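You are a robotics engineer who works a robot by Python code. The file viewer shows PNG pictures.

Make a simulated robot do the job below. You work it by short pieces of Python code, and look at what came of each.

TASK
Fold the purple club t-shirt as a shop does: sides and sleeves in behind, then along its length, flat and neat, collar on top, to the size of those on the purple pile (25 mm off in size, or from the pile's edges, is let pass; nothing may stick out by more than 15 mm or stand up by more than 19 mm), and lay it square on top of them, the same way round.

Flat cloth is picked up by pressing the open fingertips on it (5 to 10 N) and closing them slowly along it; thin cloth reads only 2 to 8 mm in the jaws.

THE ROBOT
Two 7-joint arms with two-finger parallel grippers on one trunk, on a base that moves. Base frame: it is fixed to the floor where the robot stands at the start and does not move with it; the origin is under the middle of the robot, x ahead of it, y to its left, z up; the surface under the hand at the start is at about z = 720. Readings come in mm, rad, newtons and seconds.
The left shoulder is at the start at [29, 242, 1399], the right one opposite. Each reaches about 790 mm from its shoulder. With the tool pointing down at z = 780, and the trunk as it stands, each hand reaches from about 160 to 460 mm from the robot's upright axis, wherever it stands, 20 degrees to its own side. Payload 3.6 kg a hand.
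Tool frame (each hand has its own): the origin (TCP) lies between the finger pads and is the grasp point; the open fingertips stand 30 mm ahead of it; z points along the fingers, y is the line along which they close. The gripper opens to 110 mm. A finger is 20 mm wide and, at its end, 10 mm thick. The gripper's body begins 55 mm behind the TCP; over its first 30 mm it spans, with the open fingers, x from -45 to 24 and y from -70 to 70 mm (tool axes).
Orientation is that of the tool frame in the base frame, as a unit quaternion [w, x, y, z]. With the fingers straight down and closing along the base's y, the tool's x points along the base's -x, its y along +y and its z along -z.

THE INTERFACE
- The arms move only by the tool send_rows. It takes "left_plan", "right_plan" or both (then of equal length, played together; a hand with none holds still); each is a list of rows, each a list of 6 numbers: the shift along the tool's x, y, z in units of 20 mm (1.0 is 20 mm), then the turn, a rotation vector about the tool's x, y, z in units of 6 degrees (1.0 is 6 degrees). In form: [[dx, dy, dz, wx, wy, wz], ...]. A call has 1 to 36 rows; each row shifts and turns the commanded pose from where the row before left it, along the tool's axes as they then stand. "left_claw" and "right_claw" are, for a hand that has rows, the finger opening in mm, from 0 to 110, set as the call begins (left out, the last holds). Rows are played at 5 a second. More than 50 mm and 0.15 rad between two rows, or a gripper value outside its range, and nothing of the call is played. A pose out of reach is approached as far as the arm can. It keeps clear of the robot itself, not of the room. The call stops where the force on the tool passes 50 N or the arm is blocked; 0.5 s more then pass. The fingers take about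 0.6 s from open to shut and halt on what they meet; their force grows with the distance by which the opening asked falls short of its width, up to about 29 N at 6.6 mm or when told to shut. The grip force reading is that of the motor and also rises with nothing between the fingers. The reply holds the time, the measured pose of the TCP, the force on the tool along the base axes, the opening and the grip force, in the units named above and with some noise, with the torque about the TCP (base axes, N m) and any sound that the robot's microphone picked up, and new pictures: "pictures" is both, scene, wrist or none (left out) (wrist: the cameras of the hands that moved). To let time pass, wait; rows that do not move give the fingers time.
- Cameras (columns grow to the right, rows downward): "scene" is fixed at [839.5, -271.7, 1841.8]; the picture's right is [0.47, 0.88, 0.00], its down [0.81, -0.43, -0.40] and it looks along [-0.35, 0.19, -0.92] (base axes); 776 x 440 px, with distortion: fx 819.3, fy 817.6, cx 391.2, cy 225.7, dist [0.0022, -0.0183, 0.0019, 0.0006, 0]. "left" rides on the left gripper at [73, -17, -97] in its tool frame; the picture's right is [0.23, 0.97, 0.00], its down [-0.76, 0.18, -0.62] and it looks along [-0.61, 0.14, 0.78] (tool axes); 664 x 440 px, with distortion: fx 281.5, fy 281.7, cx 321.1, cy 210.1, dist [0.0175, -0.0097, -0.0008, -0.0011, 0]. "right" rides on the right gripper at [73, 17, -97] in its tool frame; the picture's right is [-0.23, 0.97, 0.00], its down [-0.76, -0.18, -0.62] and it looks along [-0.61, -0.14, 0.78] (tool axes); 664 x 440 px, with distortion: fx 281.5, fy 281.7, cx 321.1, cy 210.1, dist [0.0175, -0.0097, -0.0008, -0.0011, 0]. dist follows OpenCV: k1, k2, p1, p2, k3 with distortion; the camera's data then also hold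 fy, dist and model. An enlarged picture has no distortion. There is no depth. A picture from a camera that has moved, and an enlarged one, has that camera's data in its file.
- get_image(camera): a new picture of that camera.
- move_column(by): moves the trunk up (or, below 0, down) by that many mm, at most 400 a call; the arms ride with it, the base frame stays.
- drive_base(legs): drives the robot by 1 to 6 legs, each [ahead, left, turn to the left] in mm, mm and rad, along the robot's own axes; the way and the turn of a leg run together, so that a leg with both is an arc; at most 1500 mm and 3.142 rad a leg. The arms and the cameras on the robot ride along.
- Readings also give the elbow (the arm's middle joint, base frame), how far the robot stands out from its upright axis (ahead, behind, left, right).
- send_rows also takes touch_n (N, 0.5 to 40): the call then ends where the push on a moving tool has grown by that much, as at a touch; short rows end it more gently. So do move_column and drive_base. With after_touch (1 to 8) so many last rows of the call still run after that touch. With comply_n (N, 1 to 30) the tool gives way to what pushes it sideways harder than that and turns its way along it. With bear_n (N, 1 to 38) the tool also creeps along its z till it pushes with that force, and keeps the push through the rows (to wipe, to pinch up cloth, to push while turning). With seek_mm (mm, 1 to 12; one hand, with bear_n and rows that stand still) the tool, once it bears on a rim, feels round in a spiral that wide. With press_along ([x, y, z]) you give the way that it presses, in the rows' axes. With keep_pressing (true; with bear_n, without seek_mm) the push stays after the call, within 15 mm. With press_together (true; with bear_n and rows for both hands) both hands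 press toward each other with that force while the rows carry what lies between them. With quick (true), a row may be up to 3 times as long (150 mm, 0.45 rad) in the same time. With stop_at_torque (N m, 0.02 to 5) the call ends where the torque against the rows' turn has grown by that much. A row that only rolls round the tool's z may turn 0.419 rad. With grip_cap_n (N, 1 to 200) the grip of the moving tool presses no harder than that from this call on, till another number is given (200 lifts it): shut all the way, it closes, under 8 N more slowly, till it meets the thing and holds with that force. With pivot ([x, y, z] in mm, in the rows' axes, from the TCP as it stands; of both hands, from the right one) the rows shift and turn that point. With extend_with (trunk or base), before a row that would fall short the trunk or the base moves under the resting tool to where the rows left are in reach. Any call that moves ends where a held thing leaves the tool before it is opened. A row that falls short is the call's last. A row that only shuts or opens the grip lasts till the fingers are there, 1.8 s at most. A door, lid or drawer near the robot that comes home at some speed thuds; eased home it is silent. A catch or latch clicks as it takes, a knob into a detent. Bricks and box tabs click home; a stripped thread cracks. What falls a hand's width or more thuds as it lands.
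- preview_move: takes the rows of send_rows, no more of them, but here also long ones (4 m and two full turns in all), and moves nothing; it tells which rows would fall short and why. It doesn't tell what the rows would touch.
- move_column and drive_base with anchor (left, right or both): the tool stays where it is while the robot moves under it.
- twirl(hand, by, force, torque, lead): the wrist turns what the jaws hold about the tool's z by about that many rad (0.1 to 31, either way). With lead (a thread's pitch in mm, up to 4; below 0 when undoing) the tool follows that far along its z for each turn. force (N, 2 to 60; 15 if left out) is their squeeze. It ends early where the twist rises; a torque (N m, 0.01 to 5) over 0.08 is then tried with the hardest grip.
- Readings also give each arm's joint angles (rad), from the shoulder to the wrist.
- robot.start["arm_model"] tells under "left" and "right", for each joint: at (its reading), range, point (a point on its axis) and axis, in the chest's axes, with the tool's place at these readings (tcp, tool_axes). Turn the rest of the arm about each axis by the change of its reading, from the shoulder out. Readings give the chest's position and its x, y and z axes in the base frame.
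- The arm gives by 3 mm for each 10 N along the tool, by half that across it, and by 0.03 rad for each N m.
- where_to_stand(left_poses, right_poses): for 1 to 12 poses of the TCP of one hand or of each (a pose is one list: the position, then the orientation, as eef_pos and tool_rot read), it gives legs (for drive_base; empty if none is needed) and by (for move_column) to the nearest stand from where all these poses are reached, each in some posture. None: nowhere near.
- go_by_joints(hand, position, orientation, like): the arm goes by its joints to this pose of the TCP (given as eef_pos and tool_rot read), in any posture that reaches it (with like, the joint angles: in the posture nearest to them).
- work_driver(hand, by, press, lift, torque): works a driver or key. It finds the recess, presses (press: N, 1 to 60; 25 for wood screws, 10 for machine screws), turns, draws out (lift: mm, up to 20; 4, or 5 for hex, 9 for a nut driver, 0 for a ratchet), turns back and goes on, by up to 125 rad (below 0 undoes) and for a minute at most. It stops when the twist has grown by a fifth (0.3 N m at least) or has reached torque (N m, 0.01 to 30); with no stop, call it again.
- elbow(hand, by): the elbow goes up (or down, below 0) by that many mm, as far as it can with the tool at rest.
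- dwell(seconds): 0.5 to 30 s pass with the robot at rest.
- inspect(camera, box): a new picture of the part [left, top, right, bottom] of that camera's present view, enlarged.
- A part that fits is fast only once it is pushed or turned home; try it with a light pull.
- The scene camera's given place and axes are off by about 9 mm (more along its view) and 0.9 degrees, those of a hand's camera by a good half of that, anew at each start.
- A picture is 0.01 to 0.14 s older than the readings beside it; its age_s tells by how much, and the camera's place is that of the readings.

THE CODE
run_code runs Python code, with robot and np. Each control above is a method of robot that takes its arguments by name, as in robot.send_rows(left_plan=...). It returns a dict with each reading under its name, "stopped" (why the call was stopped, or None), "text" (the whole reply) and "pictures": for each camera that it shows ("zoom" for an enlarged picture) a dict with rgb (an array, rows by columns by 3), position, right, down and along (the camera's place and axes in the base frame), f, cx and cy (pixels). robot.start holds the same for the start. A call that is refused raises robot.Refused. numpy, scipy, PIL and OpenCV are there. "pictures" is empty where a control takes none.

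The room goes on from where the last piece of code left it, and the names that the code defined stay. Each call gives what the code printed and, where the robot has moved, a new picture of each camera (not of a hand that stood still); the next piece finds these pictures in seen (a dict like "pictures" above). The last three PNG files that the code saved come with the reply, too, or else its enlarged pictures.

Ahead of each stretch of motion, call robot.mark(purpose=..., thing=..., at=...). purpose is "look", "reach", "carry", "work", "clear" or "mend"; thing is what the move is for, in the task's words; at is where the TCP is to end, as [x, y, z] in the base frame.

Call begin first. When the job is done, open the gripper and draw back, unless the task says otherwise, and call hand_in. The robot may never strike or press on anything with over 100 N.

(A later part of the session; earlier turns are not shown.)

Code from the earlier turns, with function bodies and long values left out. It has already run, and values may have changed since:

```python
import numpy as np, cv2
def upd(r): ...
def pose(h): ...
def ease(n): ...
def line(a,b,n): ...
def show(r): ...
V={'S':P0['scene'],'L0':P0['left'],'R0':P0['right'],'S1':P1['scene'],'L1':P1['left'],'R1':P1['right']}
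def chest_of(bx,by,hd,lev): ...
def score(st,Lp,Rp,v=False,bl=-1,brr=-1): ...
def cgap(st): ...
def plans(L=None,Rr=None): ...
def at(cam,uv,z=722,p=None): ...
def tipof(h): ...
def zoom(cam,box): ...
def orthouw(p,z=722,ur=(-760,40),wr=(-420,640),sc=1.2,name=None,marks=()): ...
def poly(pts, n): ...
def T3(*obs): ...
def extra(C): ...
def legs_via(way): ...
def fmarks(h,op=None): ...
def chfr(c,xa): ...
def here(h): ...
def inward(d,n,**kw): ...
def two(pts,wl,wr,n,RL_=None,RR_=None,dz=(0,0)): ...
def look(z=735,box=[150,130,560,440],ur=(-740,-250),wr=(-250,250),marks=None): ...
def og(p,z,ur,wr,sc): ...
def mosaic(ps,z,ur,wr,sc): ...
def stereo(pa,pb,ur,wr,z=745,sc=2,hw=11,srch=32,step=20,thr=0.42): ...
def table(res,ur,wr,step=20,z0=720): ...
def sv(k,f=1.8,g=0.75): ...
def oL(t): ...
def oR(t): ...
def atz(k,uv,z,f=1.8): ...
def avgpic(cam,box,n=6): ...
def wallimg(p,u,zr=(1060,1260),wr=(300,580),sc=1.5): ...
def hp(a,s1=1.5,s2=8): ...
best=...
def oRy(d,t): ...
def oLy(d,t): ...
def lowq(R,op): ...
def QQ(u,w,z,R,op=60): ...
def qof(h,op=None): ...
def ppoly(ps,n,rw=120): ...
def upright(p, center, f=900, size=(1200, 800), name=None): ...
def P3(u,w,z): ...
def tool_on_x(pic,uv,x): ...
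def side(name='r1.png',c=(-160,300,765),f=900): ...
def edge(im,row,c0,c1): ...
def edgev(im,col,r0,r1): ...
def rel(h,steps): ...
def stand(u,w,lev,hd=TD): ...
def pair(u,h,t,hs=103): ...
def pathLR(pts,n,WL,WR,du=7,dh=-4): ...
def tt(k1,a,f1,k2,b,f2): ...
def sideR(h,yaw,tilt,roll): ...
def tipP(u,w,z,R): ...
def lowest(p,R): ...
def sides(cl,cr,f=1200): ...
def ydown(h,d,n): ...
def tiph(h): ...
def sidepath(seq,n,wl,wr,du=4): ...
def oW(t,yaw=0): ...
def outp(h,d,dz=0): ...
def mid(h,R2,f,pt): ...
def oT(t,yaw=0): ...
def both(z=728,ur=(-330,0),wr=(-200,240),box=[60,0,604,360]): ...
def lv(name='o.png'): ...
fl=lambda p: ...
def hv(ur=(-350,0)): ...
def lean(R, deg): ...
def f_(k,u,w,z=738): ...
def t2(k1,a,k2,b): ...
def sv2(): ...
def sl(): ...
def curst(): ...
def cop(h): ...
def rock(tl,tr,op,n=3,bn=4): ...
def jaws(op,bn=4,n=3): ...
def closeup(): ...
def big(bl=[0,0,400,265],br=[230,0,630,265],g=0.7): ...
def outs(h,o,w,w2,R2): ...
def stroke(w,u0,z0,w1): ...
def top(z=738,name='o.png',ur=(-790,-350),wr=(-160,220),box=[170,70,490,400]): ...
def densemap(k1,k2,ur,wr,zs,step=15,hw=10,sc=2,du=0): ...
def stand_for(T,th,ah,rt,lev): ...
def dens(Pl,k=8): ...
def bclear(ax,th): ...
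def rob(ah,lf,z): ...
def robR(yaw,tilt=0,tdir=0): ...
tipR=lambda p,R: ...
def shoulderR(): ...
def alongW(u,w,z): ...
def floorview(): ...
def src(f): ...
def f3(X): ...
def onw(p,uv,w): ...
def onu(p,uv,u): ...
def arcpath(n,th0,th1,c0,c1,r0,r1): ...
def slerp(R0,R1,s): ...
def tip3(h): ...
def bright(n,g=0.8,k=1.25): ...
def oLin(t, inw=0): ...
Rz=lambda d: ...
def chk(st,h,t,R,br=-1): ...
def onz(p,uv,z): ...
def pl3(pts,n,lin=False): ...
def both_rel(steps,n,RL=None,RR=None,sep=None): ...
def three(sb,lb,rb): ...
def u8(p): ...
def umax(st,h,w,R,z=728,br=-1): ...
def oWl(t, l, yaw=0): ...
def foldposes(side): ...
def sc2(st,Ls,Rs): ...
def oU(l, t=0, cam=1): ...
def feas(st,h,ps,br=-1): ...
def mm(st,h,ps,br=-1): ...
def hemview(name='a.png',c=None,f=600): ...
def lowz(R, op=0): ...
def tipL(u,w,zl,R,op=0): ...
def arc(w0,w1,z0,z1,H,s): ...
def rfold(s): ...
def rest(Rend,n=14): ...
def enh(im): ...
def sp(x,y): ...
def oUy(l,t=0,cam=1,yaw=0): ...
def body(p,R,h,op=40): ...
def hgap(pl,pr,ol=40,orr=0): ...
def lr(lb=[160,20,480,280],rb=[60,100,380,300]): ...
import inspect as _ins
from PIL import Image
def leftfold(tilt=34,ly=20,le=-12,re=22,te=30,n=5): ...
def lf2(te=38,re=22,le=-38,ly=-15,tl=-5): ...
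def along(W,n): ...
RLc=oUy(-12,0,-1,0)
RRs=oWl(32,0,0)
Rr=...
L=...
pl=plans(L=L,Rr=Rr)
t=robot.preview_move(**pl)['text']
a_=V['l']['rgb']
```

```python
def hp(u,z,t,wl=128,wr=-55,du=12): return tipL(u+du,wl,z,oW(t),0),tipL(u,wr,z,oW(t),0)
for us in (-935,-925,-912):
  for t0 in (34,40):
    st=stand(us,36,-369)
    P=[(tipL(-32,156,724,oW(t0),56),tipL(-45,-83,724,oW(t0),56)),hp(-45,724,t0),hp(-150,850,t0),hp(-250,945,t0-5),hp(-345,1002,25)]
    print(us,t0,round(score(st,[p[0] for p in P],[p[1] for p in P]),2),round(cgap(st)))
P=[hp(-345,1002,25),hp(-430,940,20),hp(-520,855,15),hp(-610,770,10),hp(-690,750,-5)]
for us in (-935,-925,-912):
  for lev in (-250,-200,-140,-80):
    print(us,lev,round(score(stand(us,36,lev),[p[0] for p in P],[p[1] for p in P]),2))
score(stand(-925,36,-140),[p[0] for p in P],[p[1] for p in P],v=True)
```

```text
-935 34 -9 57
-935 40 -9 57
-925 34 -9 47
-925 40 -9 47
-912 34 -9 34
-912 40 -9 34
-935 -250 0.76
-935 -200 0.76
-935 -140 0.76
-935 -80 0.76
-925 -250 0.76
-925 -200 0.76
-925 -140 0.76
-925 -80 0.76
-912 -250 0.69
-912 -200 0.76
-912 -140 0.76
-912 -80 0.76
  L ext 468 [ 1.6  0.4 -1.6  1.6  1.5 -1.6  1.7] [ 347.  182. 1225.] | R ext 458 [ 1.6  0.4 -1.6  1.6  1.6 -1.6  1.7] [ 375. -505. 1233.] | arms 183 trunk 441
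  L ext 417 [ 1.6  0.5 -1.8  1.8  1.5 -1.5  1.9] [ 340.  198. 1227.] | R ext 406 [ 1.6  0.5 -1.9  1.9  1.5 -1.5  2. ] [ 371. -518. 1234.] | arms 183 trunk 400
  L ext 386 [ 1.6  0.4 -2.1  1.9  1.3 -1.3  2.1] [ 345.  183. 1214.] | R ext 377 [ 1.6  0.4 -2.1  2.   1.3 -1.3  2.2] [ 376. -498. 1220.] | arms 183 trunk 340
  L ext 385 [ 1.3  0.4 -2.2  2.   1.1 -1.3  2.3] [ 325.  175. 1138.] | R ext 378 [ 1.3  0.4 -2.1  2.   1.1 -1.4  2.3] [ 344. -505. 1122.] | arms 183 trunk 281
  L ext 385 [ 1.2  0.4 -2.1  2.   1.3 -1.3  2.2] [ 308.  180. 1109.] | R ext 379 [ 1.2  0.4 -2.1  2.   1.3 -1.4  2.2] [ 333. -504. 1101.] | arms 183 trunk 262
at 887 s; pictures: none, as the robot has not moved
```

```python
for us,t0,lev in ((-912,40,-369),(-912,46,-369),(-925,46,-369),(-900,40,-369),(-912,40,-400)):
    st=stand(us,36,lev)
    P=[(tipL(-32,156,724,oW(t0),56),tipL(-45,-83,724,oW(t0),56)),hp(-45,724,t0),hp(-150,850,t0),hp(-250,945,t0-5),hp(-345,1002,25)]
    print(us,t0,lev,round(cgap(st))); score(st,[p[0] for p in P],[p[1] for p in P],v=True)
```

```text
-912 40 -369 34
  none True True
  none True True
  L ext 523 [ 1.8  0.3 -1.4  1.2  1.3 -1.5  1.4] [ 445.  150. 1004.] | R ext 511 [ 1.8  0.3 -1.5  1.3  1.3 -1.5  1.5] [ 470. -469. 1007.] | arms 183 trunk 446
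  L ext 455 [ 1.8  0.4 -1.1  1.6  1.7 -2.2  1.8] [ 440.  170. 1004.] | R ext 444 [ 1.7  0.4 -1.   1.7  1.7 -2.3  1.9] [ 467. -480.  996.] | arms 183 trunk 426
  L ext 425 [ 2.   0.4 -1.2  1.8  2.3 -2.4  2.2] [ 428.  189. 1080.] | R ext 416 [ 2.1  0.4 -1.2  1.8  2.3 -2.4  2.2] [ 456. -504. 1084.] | arms 183 trunk 407
-912 46 -369 34
  none True True
  none True True
  L ext 507 [ 1.8  0.3 -1.5  1.3  1.2 -1.4  1.5] [ 442.  163. 1005.] | R ext 496 [ 1.8  0.4 -1.5  1.4  1.2 -1.5  1.6] [ 467. -480.  999.] | arms 183 trunk 451
  L ext 435 [ 1.8  0.4 -1.1  1.7  1.6 -2.1  1.8] [ 435.  183. 1005.] | R ext 425 [ 1.8  0.4 -1.1  1.8  1.6 -2.2  1.9] [ 463. -497. 1003.] | arms 183 trunk 416
  L ext 425 [ 2.   0.4 -1.2  1.8  2.3 -2.4  2.2] [ 428.  189. 1080.] | R ext 416 [ 2.1  0.4 -1.2  1.8  2.3 -2.4  2.2] [ 456. -504. 1084.] | arms 183 trunk 407
-925 46 -369 47
  none True True
  none True True
  L ext 519 [ 1.8  0.3 -1.4  1.3  1.2 -1.4  1.5] [431. 152. 995.] | R ext 508 [ 1.8  0.3 -1.5  1.3  1.2 -1.4  1.5] [ 456. -472.  998.] | arms 183 trunk 448
  L ext 447 [ 1.7  0.4 -1.1  1.7  1.5 -2.1  1.8] [425. 172. 993.] | R ext 436 [ 1.8  0.4 -1.1  1.7  1.6 -2.1  1.8] [ 452. -493. 1003.] | arms 183 trunk 424
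  L ext 436 [ 2.1  0.4 -1.2  1.7  2.3 -2.4  2.1] [ 415.  186. 1083.] | R ext 426 [ 2.   0.4 -1.2  1.8  2.3 -2.4  2.2] [ 445. -501. 1082.] | arms 183 trunk 416
-900 40 -369 22
  none True True
  none True True
  L ext 511 [ 1.8  0.3 -1.4  1.3  1.3 -1.5  1.5] [ 455.  158. 1000.] | R ext 500 [ 1.8  0.3 -1.4  1.4  1.3 -1.6  1.5] [ 480. -474.  993.] | arms 183 trunk 449
  L ext 444 [ 1.8  0.4 -1.   1.7  1.7 -2.3  1.9] [451. 173. 999.] | R ext 433 [ 1.7  0.4 -1.   1.7  1.7 -2.3  1.9] [ 478. -484.  995.] | arms 183 trunk 420
  L ext 415 [ 2.1  0.4 -1.2  1.8  2.3 -2.4  2.2] [ 434.  197. 1093.] | R ext 406 [ 2.1  0.4 -1.2  1.9  2.4 -2.5  2.3] [ 467. -506. 1086.] | arms 183 trunk 399
-912 40 -400 21
  none True False
  none True True
  L ext 512 [ 1.8  0.3 -1.3  1.3  1.3 -1.6  1.5] [456. 154. 970.] | R ext 501 [ 1.8  0.3 -1.3  1.4  1.3 -1.7  1.5] [ 481. -469.  965.] | arms 183 trunk 447
  L ext 453 [ 1.8  0.3 -0.9  1.6  1.8 -2.4  1.9] [456. 156. 970.] | R ext 442 [ 1.8  0.3 -1.   1.7  1.8 -2.4  2. ] [ 481. -479.  985.] | arms 183 trunk 424
  L ext 430 [ 2.2  0.4 -1.2  1.7  2.4 -2.4  2.2] [ 433.  189. 1078.] | R ext 421 [ 2.2  0.4 -1.2  1.8  2.4 -2.4  2.2] [ 457. -506. 1089.] | arms 183 trunk 410
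at 887 s; pictures: none, as the robot has not moved
```

```python
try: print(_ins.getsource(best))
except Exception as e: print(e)
st=stand(-912,36,-369); ch=chest_of(*st)
for t0 in (30,36,42,48,54):
    for u in (-80,-65,-50,-35):
        out=[]
        for h,w in (('left',156),('left',128),('right',-83),('right',-55)):
            p,R=tipL(u,w,724,oW(t0),56); b=best(h,ch,p,R,br=-1)
            out.append('-' if b is None else '%d/%.2f'%(b['D'],b['m']))
        print(t0,u,out)
```

```text
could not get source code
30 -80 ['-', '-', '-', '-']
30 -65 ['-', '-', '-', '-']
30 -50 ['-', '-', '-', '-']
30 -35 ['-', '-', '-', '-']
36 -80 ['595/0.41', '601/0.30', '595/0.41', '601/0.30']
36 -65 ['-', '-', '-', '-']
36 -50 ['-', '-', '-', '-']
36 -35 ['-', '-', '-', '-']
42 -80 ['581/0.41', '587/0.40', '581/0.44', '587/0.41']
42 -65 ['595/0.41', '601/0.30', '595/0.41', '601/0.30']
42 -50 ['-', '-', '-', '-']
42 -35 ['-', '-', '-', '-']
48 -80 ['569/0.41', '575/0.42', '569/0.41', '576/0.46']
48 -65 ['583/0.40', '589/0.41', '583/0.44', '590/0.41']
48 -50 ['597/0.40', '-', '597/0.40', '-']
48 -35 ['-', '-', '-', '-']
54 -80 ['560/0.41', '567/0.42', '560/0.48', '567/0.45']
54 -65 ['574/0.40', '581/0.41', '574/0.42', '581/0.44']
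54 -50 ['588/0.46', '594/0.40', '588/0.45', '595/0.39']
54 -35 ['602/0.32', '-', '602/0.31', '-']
at 887 s; pictures: none, as the robot has not moved
```

```python
for st,nm in ((curst(),'here'),(stand(-912,36,-369),'A')):
  for t in (0,-6,-12):
    for u0 in (-520,-545,-570):
        Lp=[tipL(u,132,728,oUy(-5,t,-1,0),0) for u in (u0,u0-45)]; Rp=[tipL(u,-72,728,oWl(t,5,0),0) for u in (u0,u0-45)]
        print(nm,t,u0,round(score(st,Lp,Rp),2),feas(st,'left',Lp),feas(st,'right',Rp))
```

```text
here 0 -520 -9 0.40 0.40   -    - 
here 0 -545 -9 0.40 0.40   -    - 
here 0 -570 -9 0.40 0.41   -    - 
here -6 -520 -9 0.38 0.40   -    - 
here -6 -545 -9 0.40 0.40   -    - 
here -6 -570 -9 0.40 0.40   -    - 
here -12 -520 -9 0.36 0.40   -    - 
here -12 -545 -9 0.39 0.40   -    - 
here -12 -570 -9 0.40 0.41   -    - 
A 0 -520 1.13 0.80 0.70 0.73 0.68
A 0 -545 -9 0.70   -  0.72   - 
A 0 -570 -9 0.70   -  0.66   - 
A -6 -520 1.13 0.79 0.70 0.83 0.72
A -6 -545 1.13 0.80 0.70 0.72 0.71
A -6 -570 -9 0.70   -  0.72   - 
A -12 -520 1.13 0.79 0.79 0.78 0.73
A -12 -545 1.13 0.79 0.70 0.73 0.72
A -12 -570 1.13 0.79 0.69 0.72 0.72
at 887 s; pictures: none, as the robot has not moved
```

```python
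Rr=ppoly([pose('right'),tipP(-160,-10,860,oWl(22,5,8)),tipP(-330,60,885,oWl(0,3,20))],12)
L=line(pose('left'),tipP(-500,290,880,oUy(-8,-6,-1,20)),12)
pl=plans(L=L,Rr=Rr); t=robot.preview_move(**pl)['text']; print(t[:300])
SA=stand(-912,36,-369)
if 'every row' in t:
    robot.mark(purpose='reach',thing="chest of the folded strip of the purple t-shirt",at=[float(x) for x in tipL(-555,132,728,oUy(-5,-10,-1,0),0)[0]])
    r=robot.send_rows(left_claw=0,right_claw=0,**pl); upd(r)
    legs=legs_via([SA[:3]]); print(legs)
    r=robot.drive_base(legs=legs); upd(r); show(r); print(tip3('left'),tip3('right'),curst(),cgap(curst()))
    p=avgpic('scene',[140,100,600,440],4)
    orthouw(u8(p),730,(-760,-100),(-200,330),1.7,'b.png'); bright('b.png')
```

```text
every row is in reach
chest gaps [28, 28, 28, 28, 28, 29, 30, 31, 32, 33]
[[-14.20916270379136, -41.11737138643473, -0.3712394333261389]]
t 891.3 stopped: None
left [476.8 -99.7 910.1] z [-0.15 -0.1  -0.98] y [ 0.99  0.01 -0.15] F [-0.2, 0.5, -0.4] open 0.0 grip 3.6 elbow [425.0, 196.0, 1080.9] q [2.096, 0.44, -1.557, 1.874, 2.527, -1.871, 0.431]
right [ 559.7 -375.3  915.7] z [ 0.01  0.05 -1.  ] y [-0.03  1.    0.05] F [0.2, 0.1, -0.3] open 0.0 grip 0.0 elbow [392.0, -619.0, 1063.9] q [2.084, 0.881, -1.539, 1.878, 2.426, -2.028, 1.709]
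base [20.3, -174.3, 0.051] chest [134.6, -166.5, 1028.6] [0.9452, 0.0454, -0.3232] travel [-142.0, 621.0] out [580.0, 300.0, 410.0, 530.0]
[-457.93471357   87.95470329  880.56301433] [-381.93338952 -186.79972761  885.73747025] (20.3, -174.3, np.float64(2.9220847551671985), -370.60000000000014) 33.84954329788607
at 891 s; pictures: scene, right, left, b.png
```

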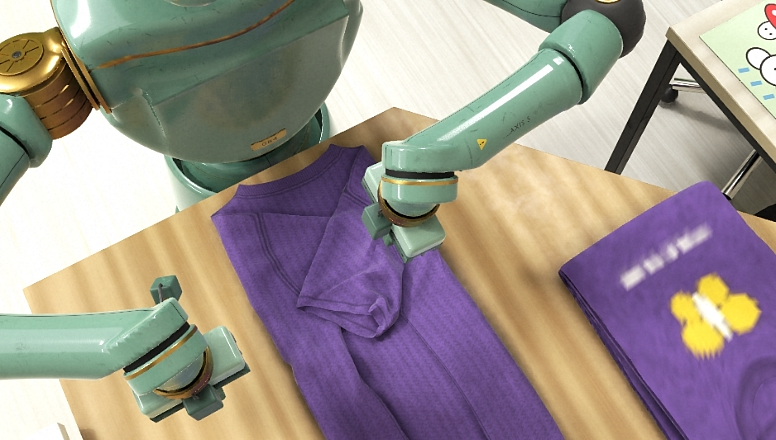

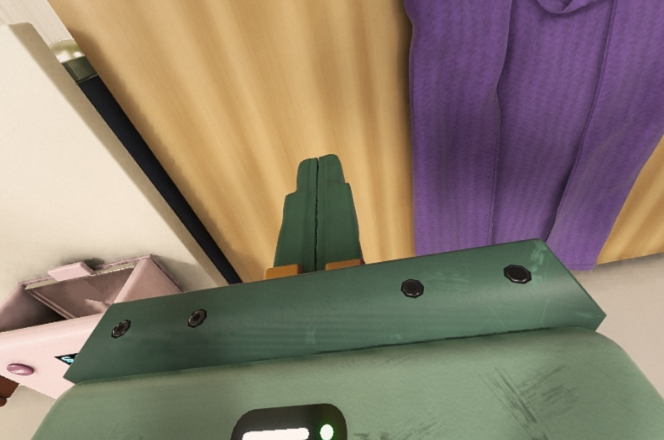

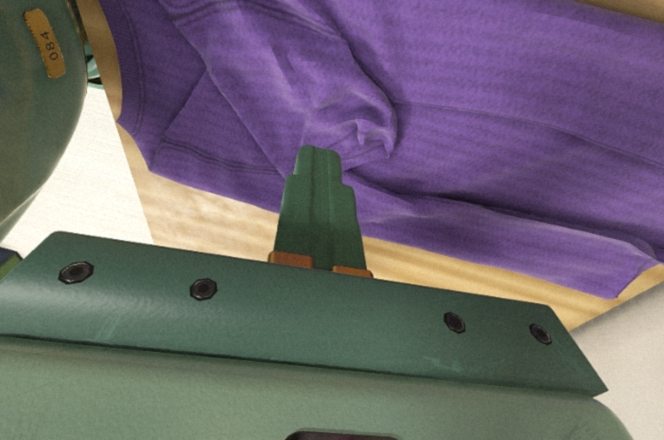

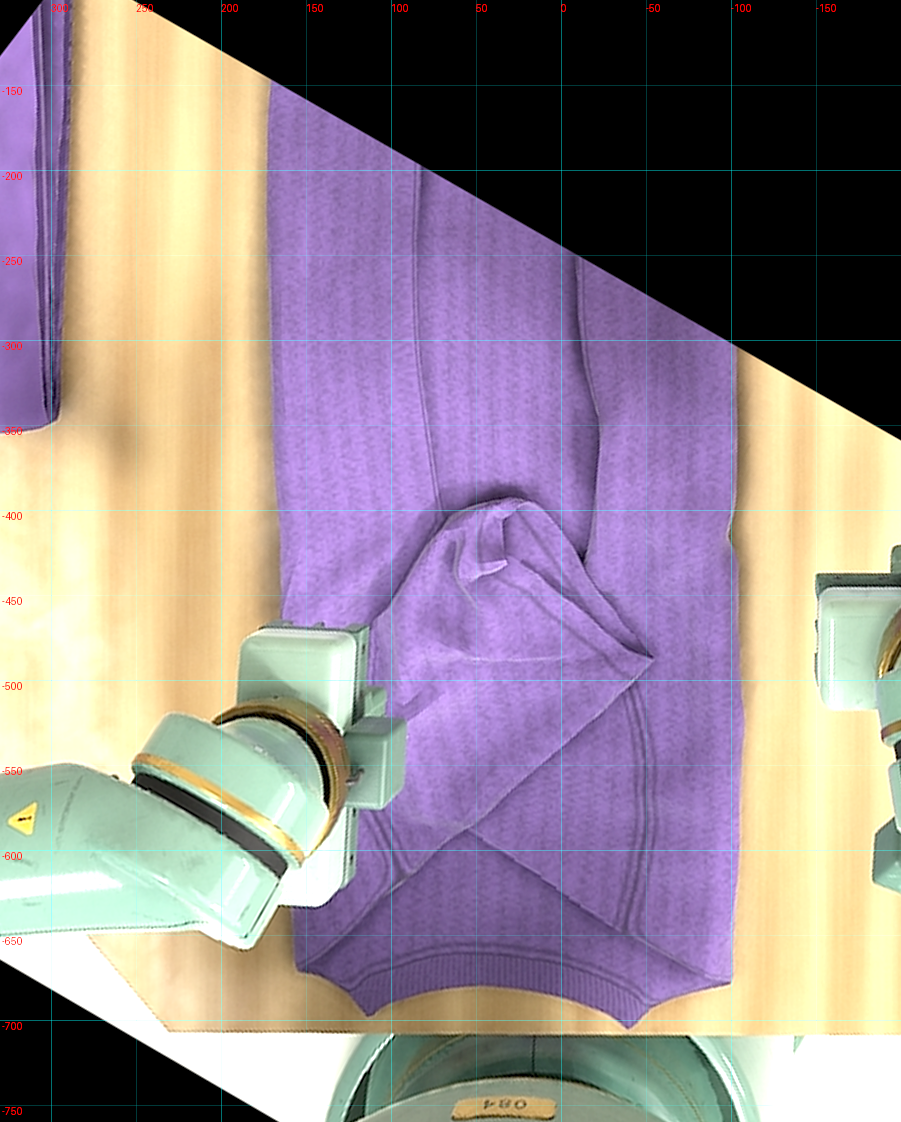

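```python
RLp=oUy(-5,-10,-1,0); RRp=oWl(-10,4,0)
L=ppoly([pose('left'),tipL(-535,120,790,RLp,0),tipL(-555,126,750,RLp,0),tipL(-555,126,731,RLp,0)],12)
Rr=ppoly([pose('right'),tipL(-530,-90,790,RRp,0),tipL(-558,-70,750,RRp,0),tipL(-558,-70,732,RRp,0)],12)
L2=line(tipL(-555,126,725,RLp,0),tipL(-603,126,725,RLp,0),8); R2=line(tipL(-558,-70,726,RRp,0),tipL(-603,-70,726,RRp,0),8)
t=robot.preview_move(**plans(L=L+L2,Rr=Rr+R2))['text']; print(t[:400], min(hgap(x,y) for x,y in zip(L+L2,Rr+R2)))
if 'every row' in t:
    r=robot.send_rows(**plans(L=L,Rr=Rr)); upd(r); print(r['left_wrist_force'],r['right_wrist_force'])
    r=robot.send_rows(left_plan=[[0]*6]*5,right_plan=[[0]*6]*5,bear_n=3); upd(r); show(r); print(tip3('left'),tip3('right'))
```

```text
every row is in reach 93.34563471598558
[-0.1, 0.4, -0.2] [0.4, -0.2, 0.0]
t 896.3 stopped: None
left [378.4 -66.7 758.1] z [-0.17 -0.1  -0.98] y [ 0.98  0.03 -0.17] F [0.1, 0.4, 0.2] open 0.0 grip 3.7 elbow [404.8, 238.9, 979.0] q [1.758, 0.593, -1.716, 2.274, 1.99, -1.637, 0.583]
right [ 383.  -266.3  759.4] z [-0.17  0.06 -0.98] y [-0.04  1.    0.07] F [0.4, -0.1, 0.1] open 0.0 grip 0.0 elbow [432.1, -565.0, 978.0] q [1.749, 0.67, -1.709, 2.328, 1.995, -1.676, 2.166]
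base [20.3, -174.2, 0.051] chest [135.0, -166.8, 1027.9] [0.9449, 0.0465, -0.3242] travel [-142.0, 621.0] out [480.0, 300.0, 460.0, 480.0]
["left joints allow a turn about the tool's z of: [4.189, -2.967]", "right joints allow a turn about the tool's z of: [0.873, -5.76]"]
[-555.5561829   125.19068895  728.67654274] [-559.37548701  -69.69858588  729.90958972]
at 896 s; pictures: scene, right, left
```

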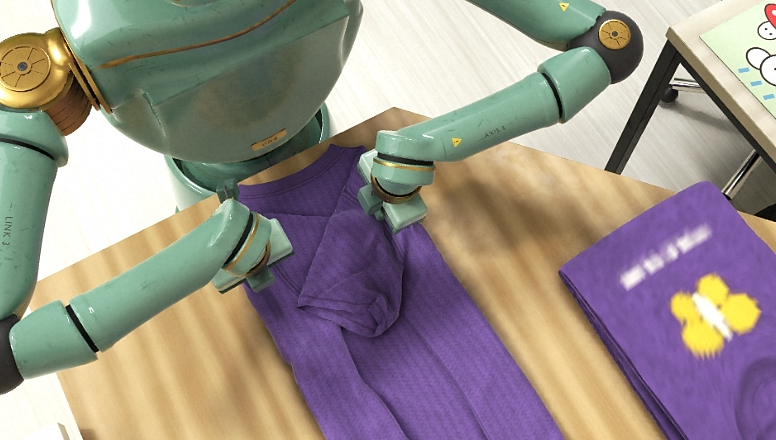

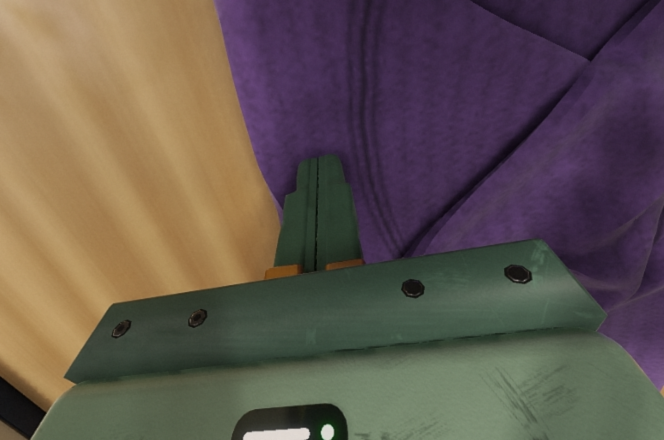

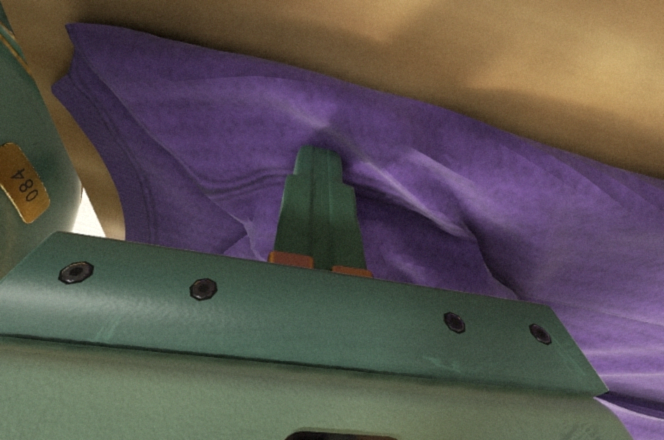

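```python
e=ease(9); d=np.diff(np.r_[0,e])
rowsL=[[0]*6]*4+rel('left',[(-48*x,0,0) for x in d]); rowsR=[[0]*6]*4+rel('right',[(-45*x,0,0) for x in d])
robot.mark(purpose='work',thing="folded strip of the purple t-shirt",at=[float(x) for x in L2[-1][0]])
r=robot.send_rows(left_plan=rowsL,right_plan=rowsR,bear_n=3); upd(r); show(r); print(tip3('left'),tip3('right'))
p=avgpic('scene',[140,100,600,440],4)
orthouw(u8(p),730,(-790,-100),(-200,330),1.7,'b.png'); bright('b.png')
```

```text
t 899.4 stopped: None
left [330.2 -69.5 756.6] z [-0.17 -0.1  -0.98] y [ 0.98  0.03 -0.17] F [0.8, 0.8, 1.7] open 0.0 grip 3.9 elbow [408.0, 233.0, 975.0] q [1.751, 0.569, -1.761, 2.426, 1.906, -1.618, 0.757]
right [ 338.6 -267.9  757.4] z [-0.17  0.06 -0.98] y [-0.04  1.    0.07] F [1.0, 0.3, 0.5] open 0.0 grip 0.0 elbow [434.0, -561.0, 973.8] q [1.742, 0.651, -1.756, 2.47, 1.916, -1.656, 2.323]
base [20.3, -174.2, 0.051] chest [135.0, -166.8, 1027.9] [0.9449, 0.0465, -0.3242] travel [-142.0, 621.0] out [480.0, 300.0, 450.0, 470.0]
["left joints allow a turn about the tool's z of: [4.363, -2.269]", "right joints allow a turn about the tool's z of: [0.698, -5.934]"]
[-603.83347065  124.44809137  727.17734029] [-603.73786319  -69.34231006  727.90239478]
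at 899 s; pictures: scene, right, left, b.png
```

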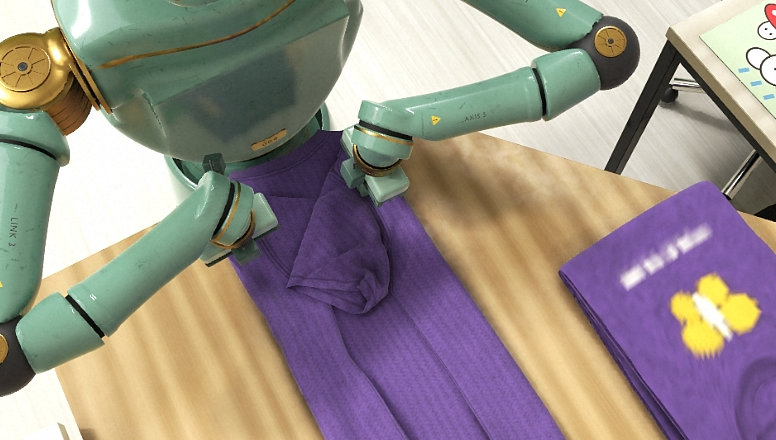

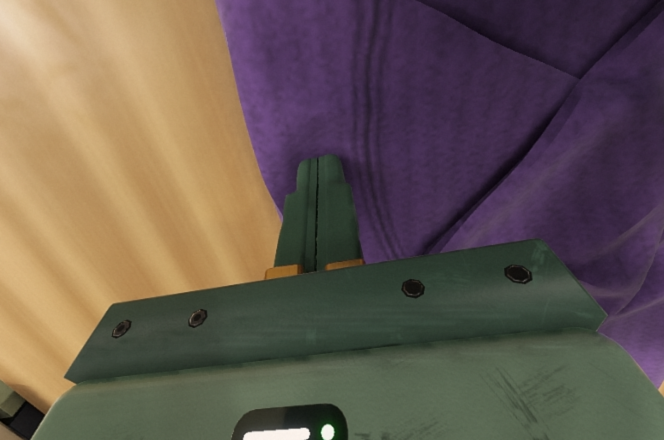

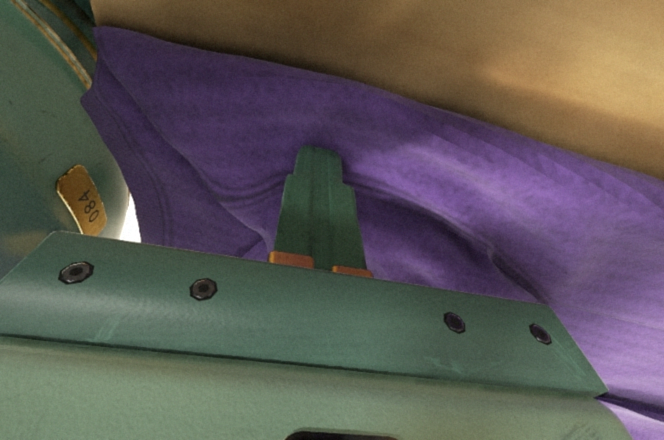

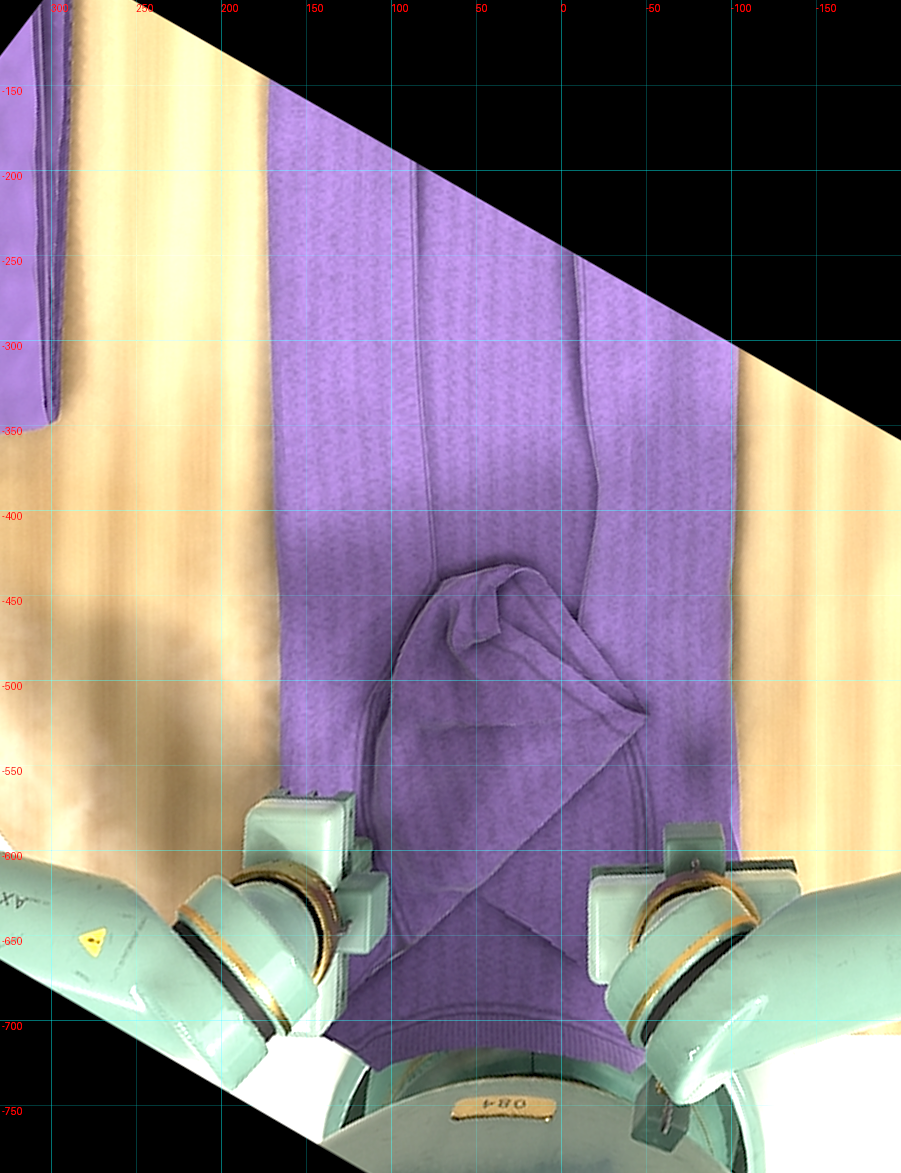

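```python
e=ease(4); d=np.diff(np.r_[0,e])
rowsL=[[0]*6]*1+rel('left',[(-13*x,0,0) for x in d]); rowsR=[[0]*6]*1+rel('right',[(-11*x,0,0) for x in d])
t=robot.preview_move(left_plan=rowsL,right_plan=rowsR)['text']; print(t[:300])
if 'every row' in t:
    r=robot.send_rows(left_plan=rowsL,right_plan=rowsR,bear_n=3); upd(r); print(r['stopped'],tip3('left'),tip3('right'))
RH=oW(38)
tl,tr=tip3('left'),tip3('right')
L=ppoly([pose('left'),tipP(tl[0]+4,tl[1],775,RLp),tipP(-480,160,850,slerp(RLp,oW(0),0.4)),tipP(-280,165,860,slerp(RLp,oW(22),0.9)),tipL(-115,156,795,RH,56)],26)
Rr=ppoly([pose('right'),tipP(tr[0]+4,tr[1],775,RRp),tipP(-480,-95,850,oW(0)),tipP(-280,-95,860,oW(20)),tipL(-125,-85,795,RH,56)],26)
pl=plans(L=L,Rr=Rr); t=robot.preview_move(**pl)['text']; print(t[:400], min(hgap(x,y) for x,y in zip(L,Rr)), np.abs(np.array(pl['left_plan'])).max(0))
if 'every row' in t:
    robot.mark(purpose='reach',thing="hem corners of the purple t-shirt",at=[float(x) for x in tipL(-85,156,724,RH,56)[0]])
    r=robot.send_rows(**plans(L=L[:6],Rr=Rr[:6])); upd(r)
    r=robot.send_rows(left_claw=56,right_claw=56,**plans(L=L[6:],Rr=Rr[6:])); upd(r); show(r)
    V['r']=u8(avgpic('right',[0,0,664,300],4)); V['l']=u8(avgpic('left',[0,0,664,300],4))
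    orthouw(V['r'],730,(-220,20),(-160,220),3,'a.png'); bright('a.png',0.8,1.2)
    orthouw(V['l'],730,(-220,20),(-160,220),3,'b.png'); bright('b.png',0.8,1.2)
    p=avgpic('scene',[140,100,600,440],4)
    orthouw(u8(p),728,(-790,-100),(-200,330),1.7,'c.png'); bright('c.png')
```

```text
every row is in reach
None [-617.23239209  124.72677091  727.17654274] [-615.42689185  -69.70253     727.30958972]
every row is in reach 91.7516943368765 [1.05083048 1.00375249 0.89359321 0.32523091 0.47031157 0.99377899]
t 907.2 stopped: None
left [793.6 -21.7 826.2] z [ 0.61  0.03 -0.79] y [-0.04  1.    0.01] F [0.0, 0.4, -0.4] open 55.8 grip 0.0 elbow [446.0, 144.1, 1016.9] q [1.895, 0.265, -1.738, 1.063, 1.421, -1.166, 1.3]
right [ 793.7 -261.9  826.3] z [ 0.62  0.02 -0.78] y [-0.04  1.   -0.  ] F [-0.7, -0.1, -0.1] open 56.3 grip 0.0 elbow [468.9, -468.9, 980.0] q [1.745, 0.34, -1.452, 1.175, 1.262, -1.354, 1.332]
base [20.3, -174.2, 0.051] chest [134.6, -166.7, 1029.1] [0.9453, 0.0465, -0.323] travel [-142.0, 621.0] out [810.0, 300.0, 370.0, 390.0]
["left joints allow a turn about the tool's z of: [4.189, -1.745]", "right joints allow a turn about the tool's z of: [1.745, -4.363]"]
at 907 s; pictures: scene, right, left, a.png, b.png, c.png
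```

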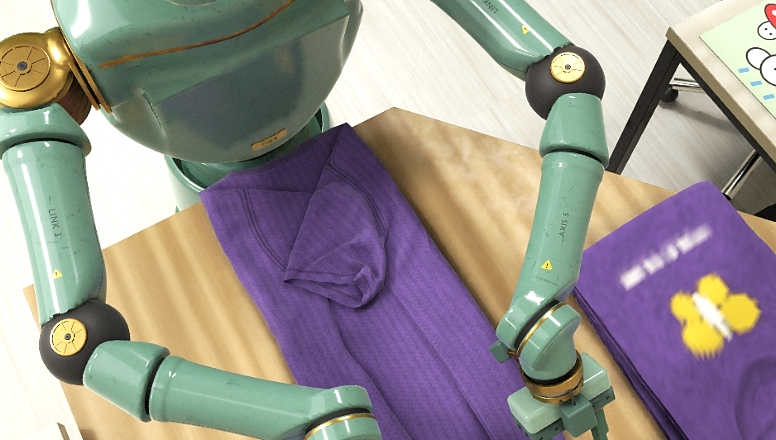

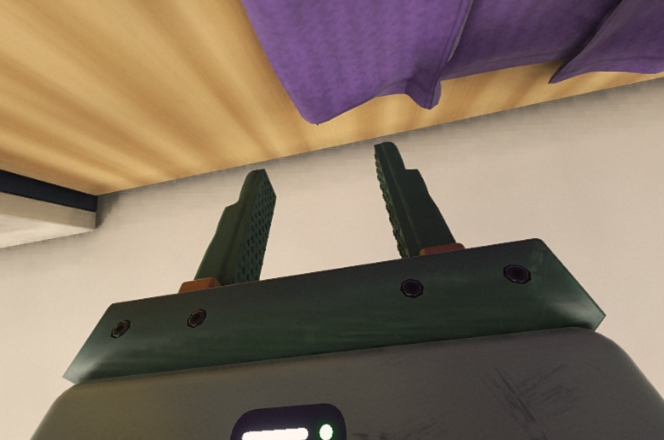

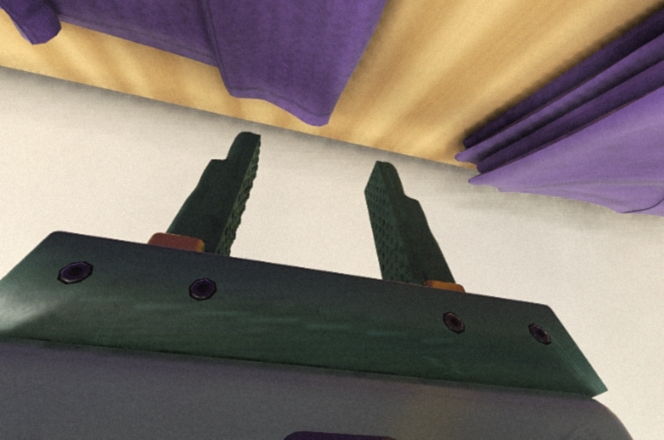

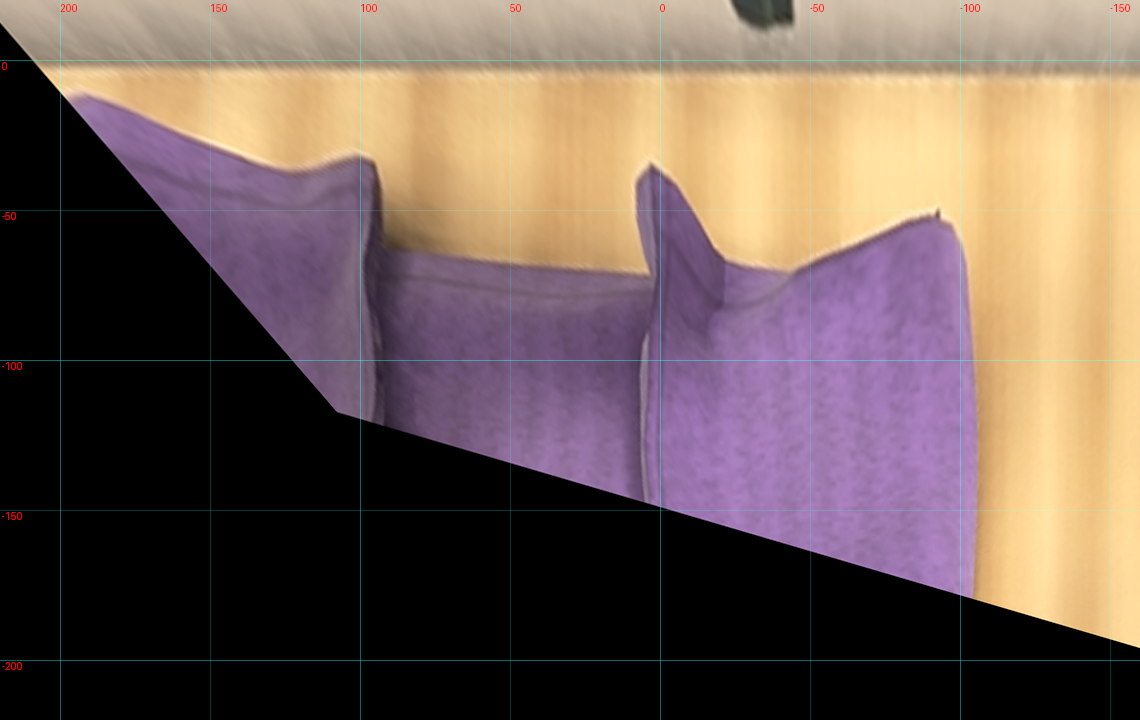

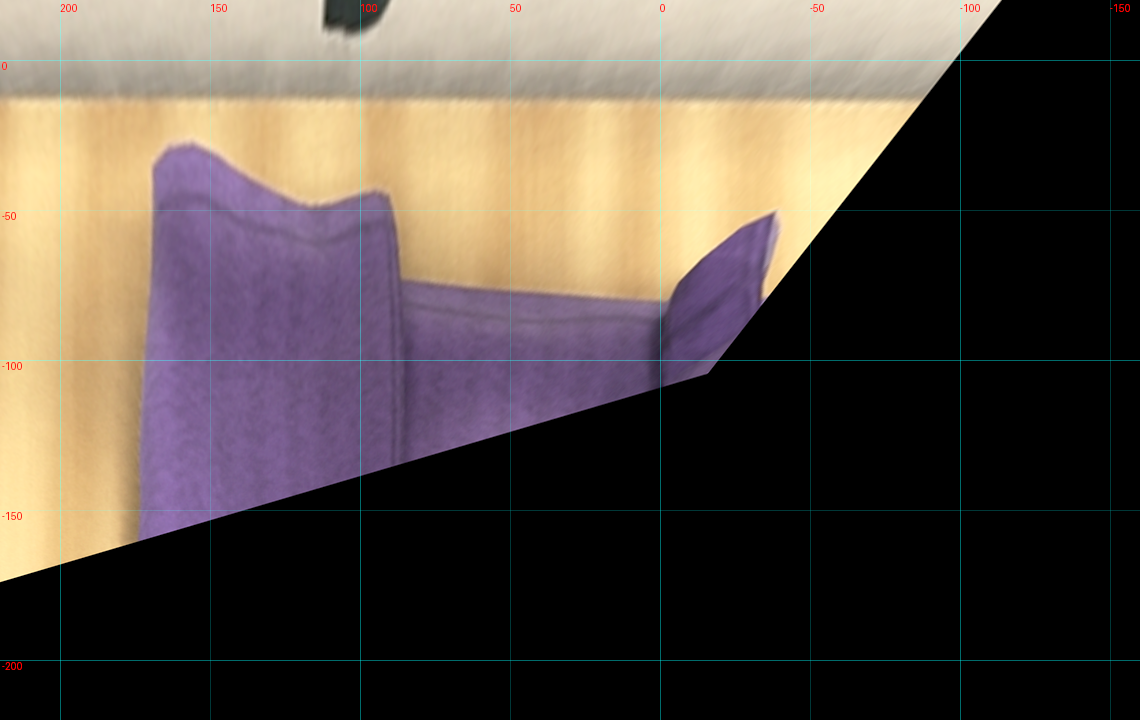

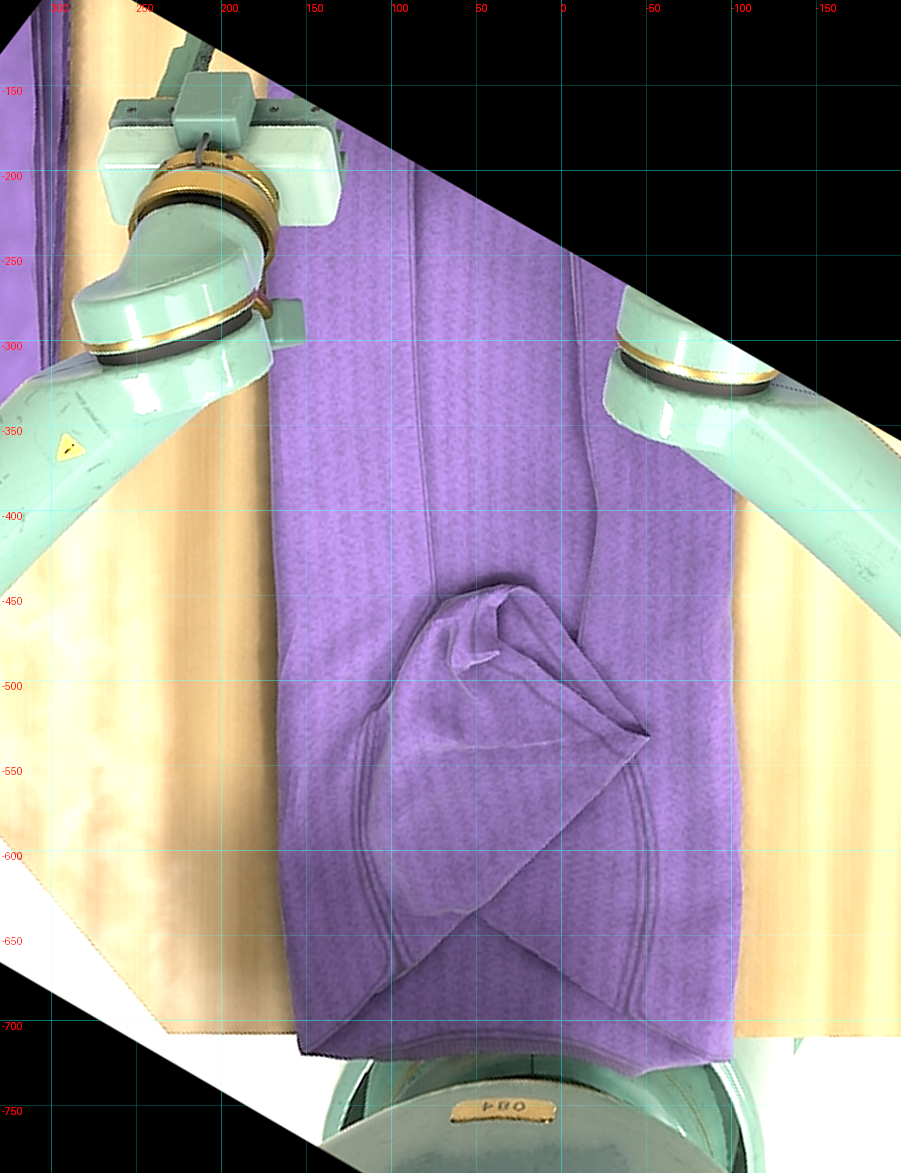

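```python
for T in (38,41,44):
    RLh=oWl(T,-3,0); RRh=oWl(T,3,0)
    gl=tipL(-73,152,721,RLh,56); gr=tipL(-79,-84,722,RRh,56)
    L=line(pose('left'),gl,8)+line(gl,tipL(-73,125,722,RLh,0),3); Rr=line(pose('right'),gr,8)+line(gr,tipL(-79,-57,723,RRh,0),3)
    print(T,robot.preview_move(**plans(L=L,Rr=Rr))['text'][:420],hgap(L[-1],Rr[-1],0,0), np.round(f3(gl[0]+gl[1]@np.array([73,-17,-97.]))))
```

```text
38 every row is in reach 48.04289463006552 [-209.  138.  785.]
41 every row is in reach 47.64835427971641 [-211.  138.  778.]
44 every row is in reach 47.24009633045387 [-214.  137.  771.]
at 907 s; pictures: scene
```

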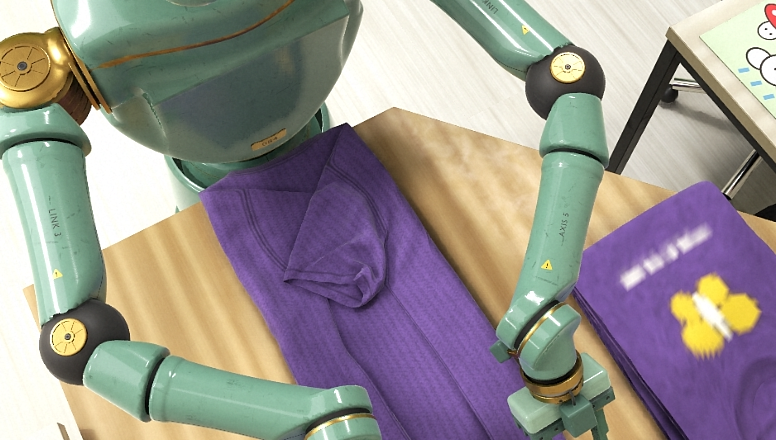

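```python
RLh=oWl(39,-3,0); RRh=oWl(39,3,0)
L=ppoly([pose('left'),tipL(-75,152,752,RLh,56),tipL(-73,152,725,RLh,56)],8); Rr=ppoly([pose('right'),tipL(-81,-84,752,RRh,56),tipL(-79,-84,726,RRh,56)],8)
r=robot.send_rows(**plans(L=L,Rr=Rr)); upd(r); print(r['left_wrist_force'],r['right_wrist_force'])
r=robot.send_rows(left_plan=[[0]*6]*4,right_plan=[[0]*6]*4,bear_n=6); upd(r); show(r); print(tip3('left'),tip3('right'))
def two(name='a.png',box=[110,20,550,300]):
    ims=[]
    for h in ('left','right'):
        V[h[0]]=u8(avgpic(h,box,3)); ims.append(V[h[0]]['rgb'])
    Image.fromarray(np.hstack(ims)).save(name); bright(name,0.75,1.2)
two()
```

```text
[0.1, 0.4, -0.4] [-0.3, -0.1, 0.1]
t 911.3 stopped: None
left [839.8 -21.8 751.4] z [ 0.63 -0.02 -0.78] y [-0.04  1.   -0.06] F [-1.0, 0.4, 1.5] open 55.8 grip 0.1 elbow [447.0, 59.0, 959.0] q [1.698, -0.007, -1.63, 0.412, 1.44, -0.86, 0.841]
right [ 843.2 -260.1  754.6] z [ 0.63  0.07 -0.77] y [-0.05  1.    0.06] F [-1.2, -0.5, 2.2] open 56.3 grip 0.1 elbow [469.0, -403.9, 947.1] q [1.639, 0.127, -1.41, 0.651, 1.199, -0.986, 0.97]
base [20.3, -174.2, 0.051] chest [134.1, -166.6, 1029.2] [0.9454, 0.0465, -0.3225] travel [-142.0, 621.0] out [860.0, 300.0, 300.0, 320.0]
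["left joints allow a turn about the tool's z of: [3.84, -2.094]", "right joints allow a turn about the tool's z of: [2.094, -4.014]"]
[-68.57089105 151.64076696 728.11588251] [-75.30573385 -83.83946351 731.36490494]
at 911 s; pictures: scene, right, left, a.png
```

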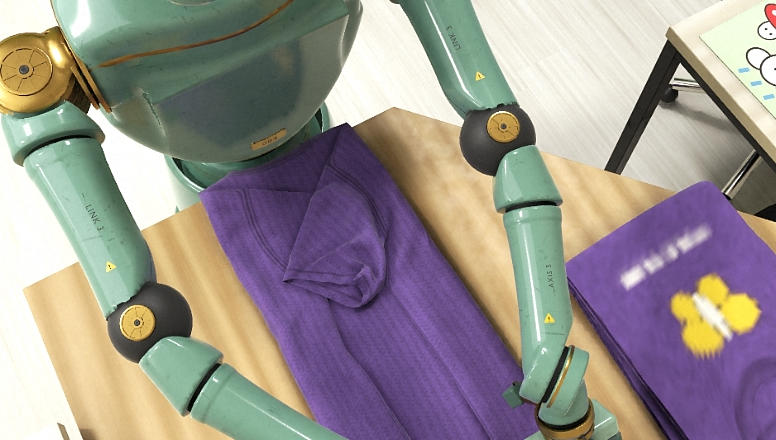

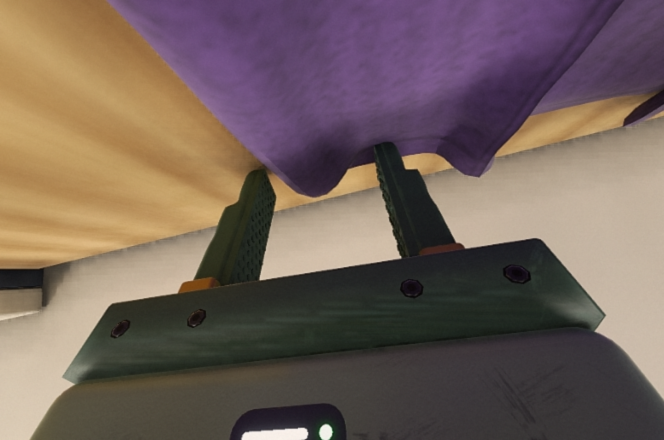

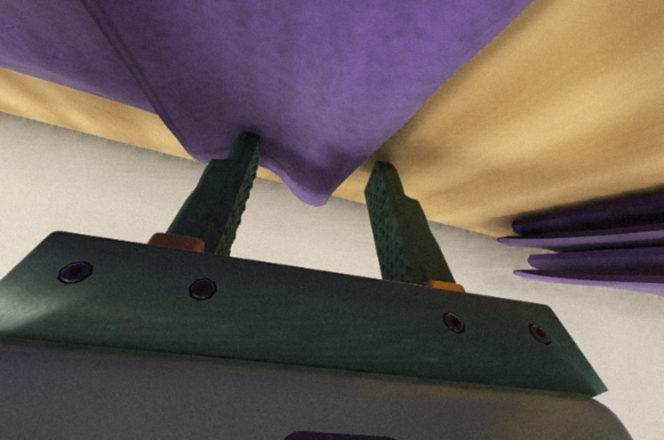

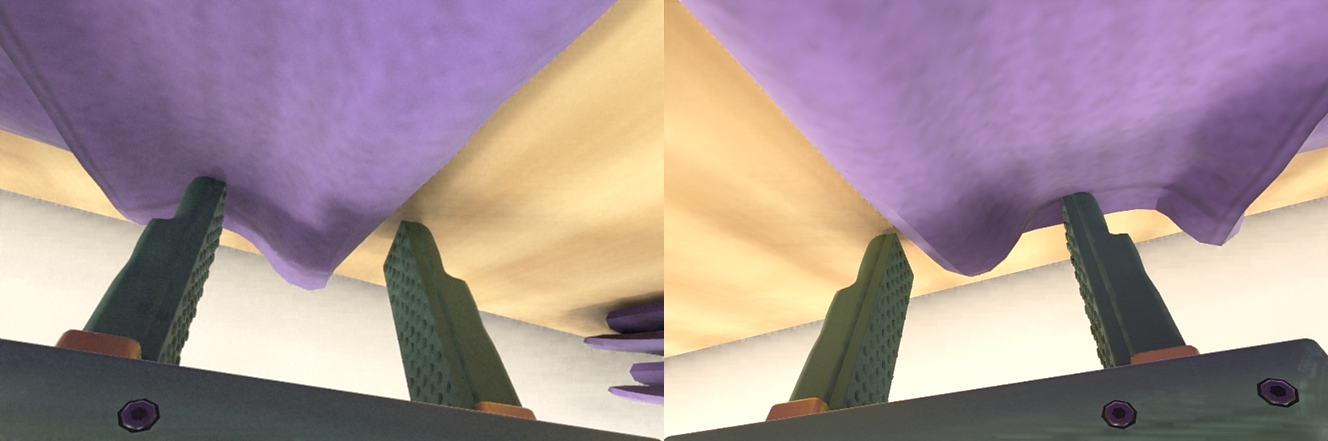

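```python
pa=(pose('left')[1].T@np.array([0,0,-1.])); pa=[float(pa[0]),0.0,float(pa[2])]; print(pa)
def inward(d,n=2,du=0):
    return dict(left_plan=rel('left',[(du/n,-d/n,0)]*n),right_plan=rel('right',[(du/n,d/n,0)]*n))
robot.mark(purpose='work',thing="hem corners of the purple t-shirt",at=[float(x) for x in tipL(-72,125,722,RLh,0)[0]])
r=robot.send_rows(bear_n=6,press_along=pa,**inward(7,2,-2)); upd(r); print(r['left_wrist_force'],r['right_wrist_force'],tip3('left').round(1),tip3('right').round(1))
for op in (38,19):
    r=robot.send_rows(left_claw=op,right_claw=op,grip_cap_n=200,bear_n=6,press_along=pa,**inward(9,2)); upd(r); print(r['left_wrist_force'],r['right_wrist_force'],tip3('left').round(1),tip3('right').round(1),r['left_opening'],r['right_opening'])
two()
```

```text
[0.6279178580712246, 0.0, 0.776137249805043]
[-0.2, 2.0, 5.4] [0.2, -1.4, 4.9] [-69.8 144.8 727.4] [-77.1 -77.1 730.7]
[-0.5, 1.9, 5.5] [-0.3, -1.6, 5.3] [-70.3 136.  728. ] [-77.2 -68.8 730.9] 37.4 38.1
[-0.2, 1.6, 6.4] [0.0, 0.2, 6.6] [-70.4 127.  728.4] [-77.5 -57.5 731.2] 17.8 18.9
at 915 s; pictures: scene, right, left, a.png
```

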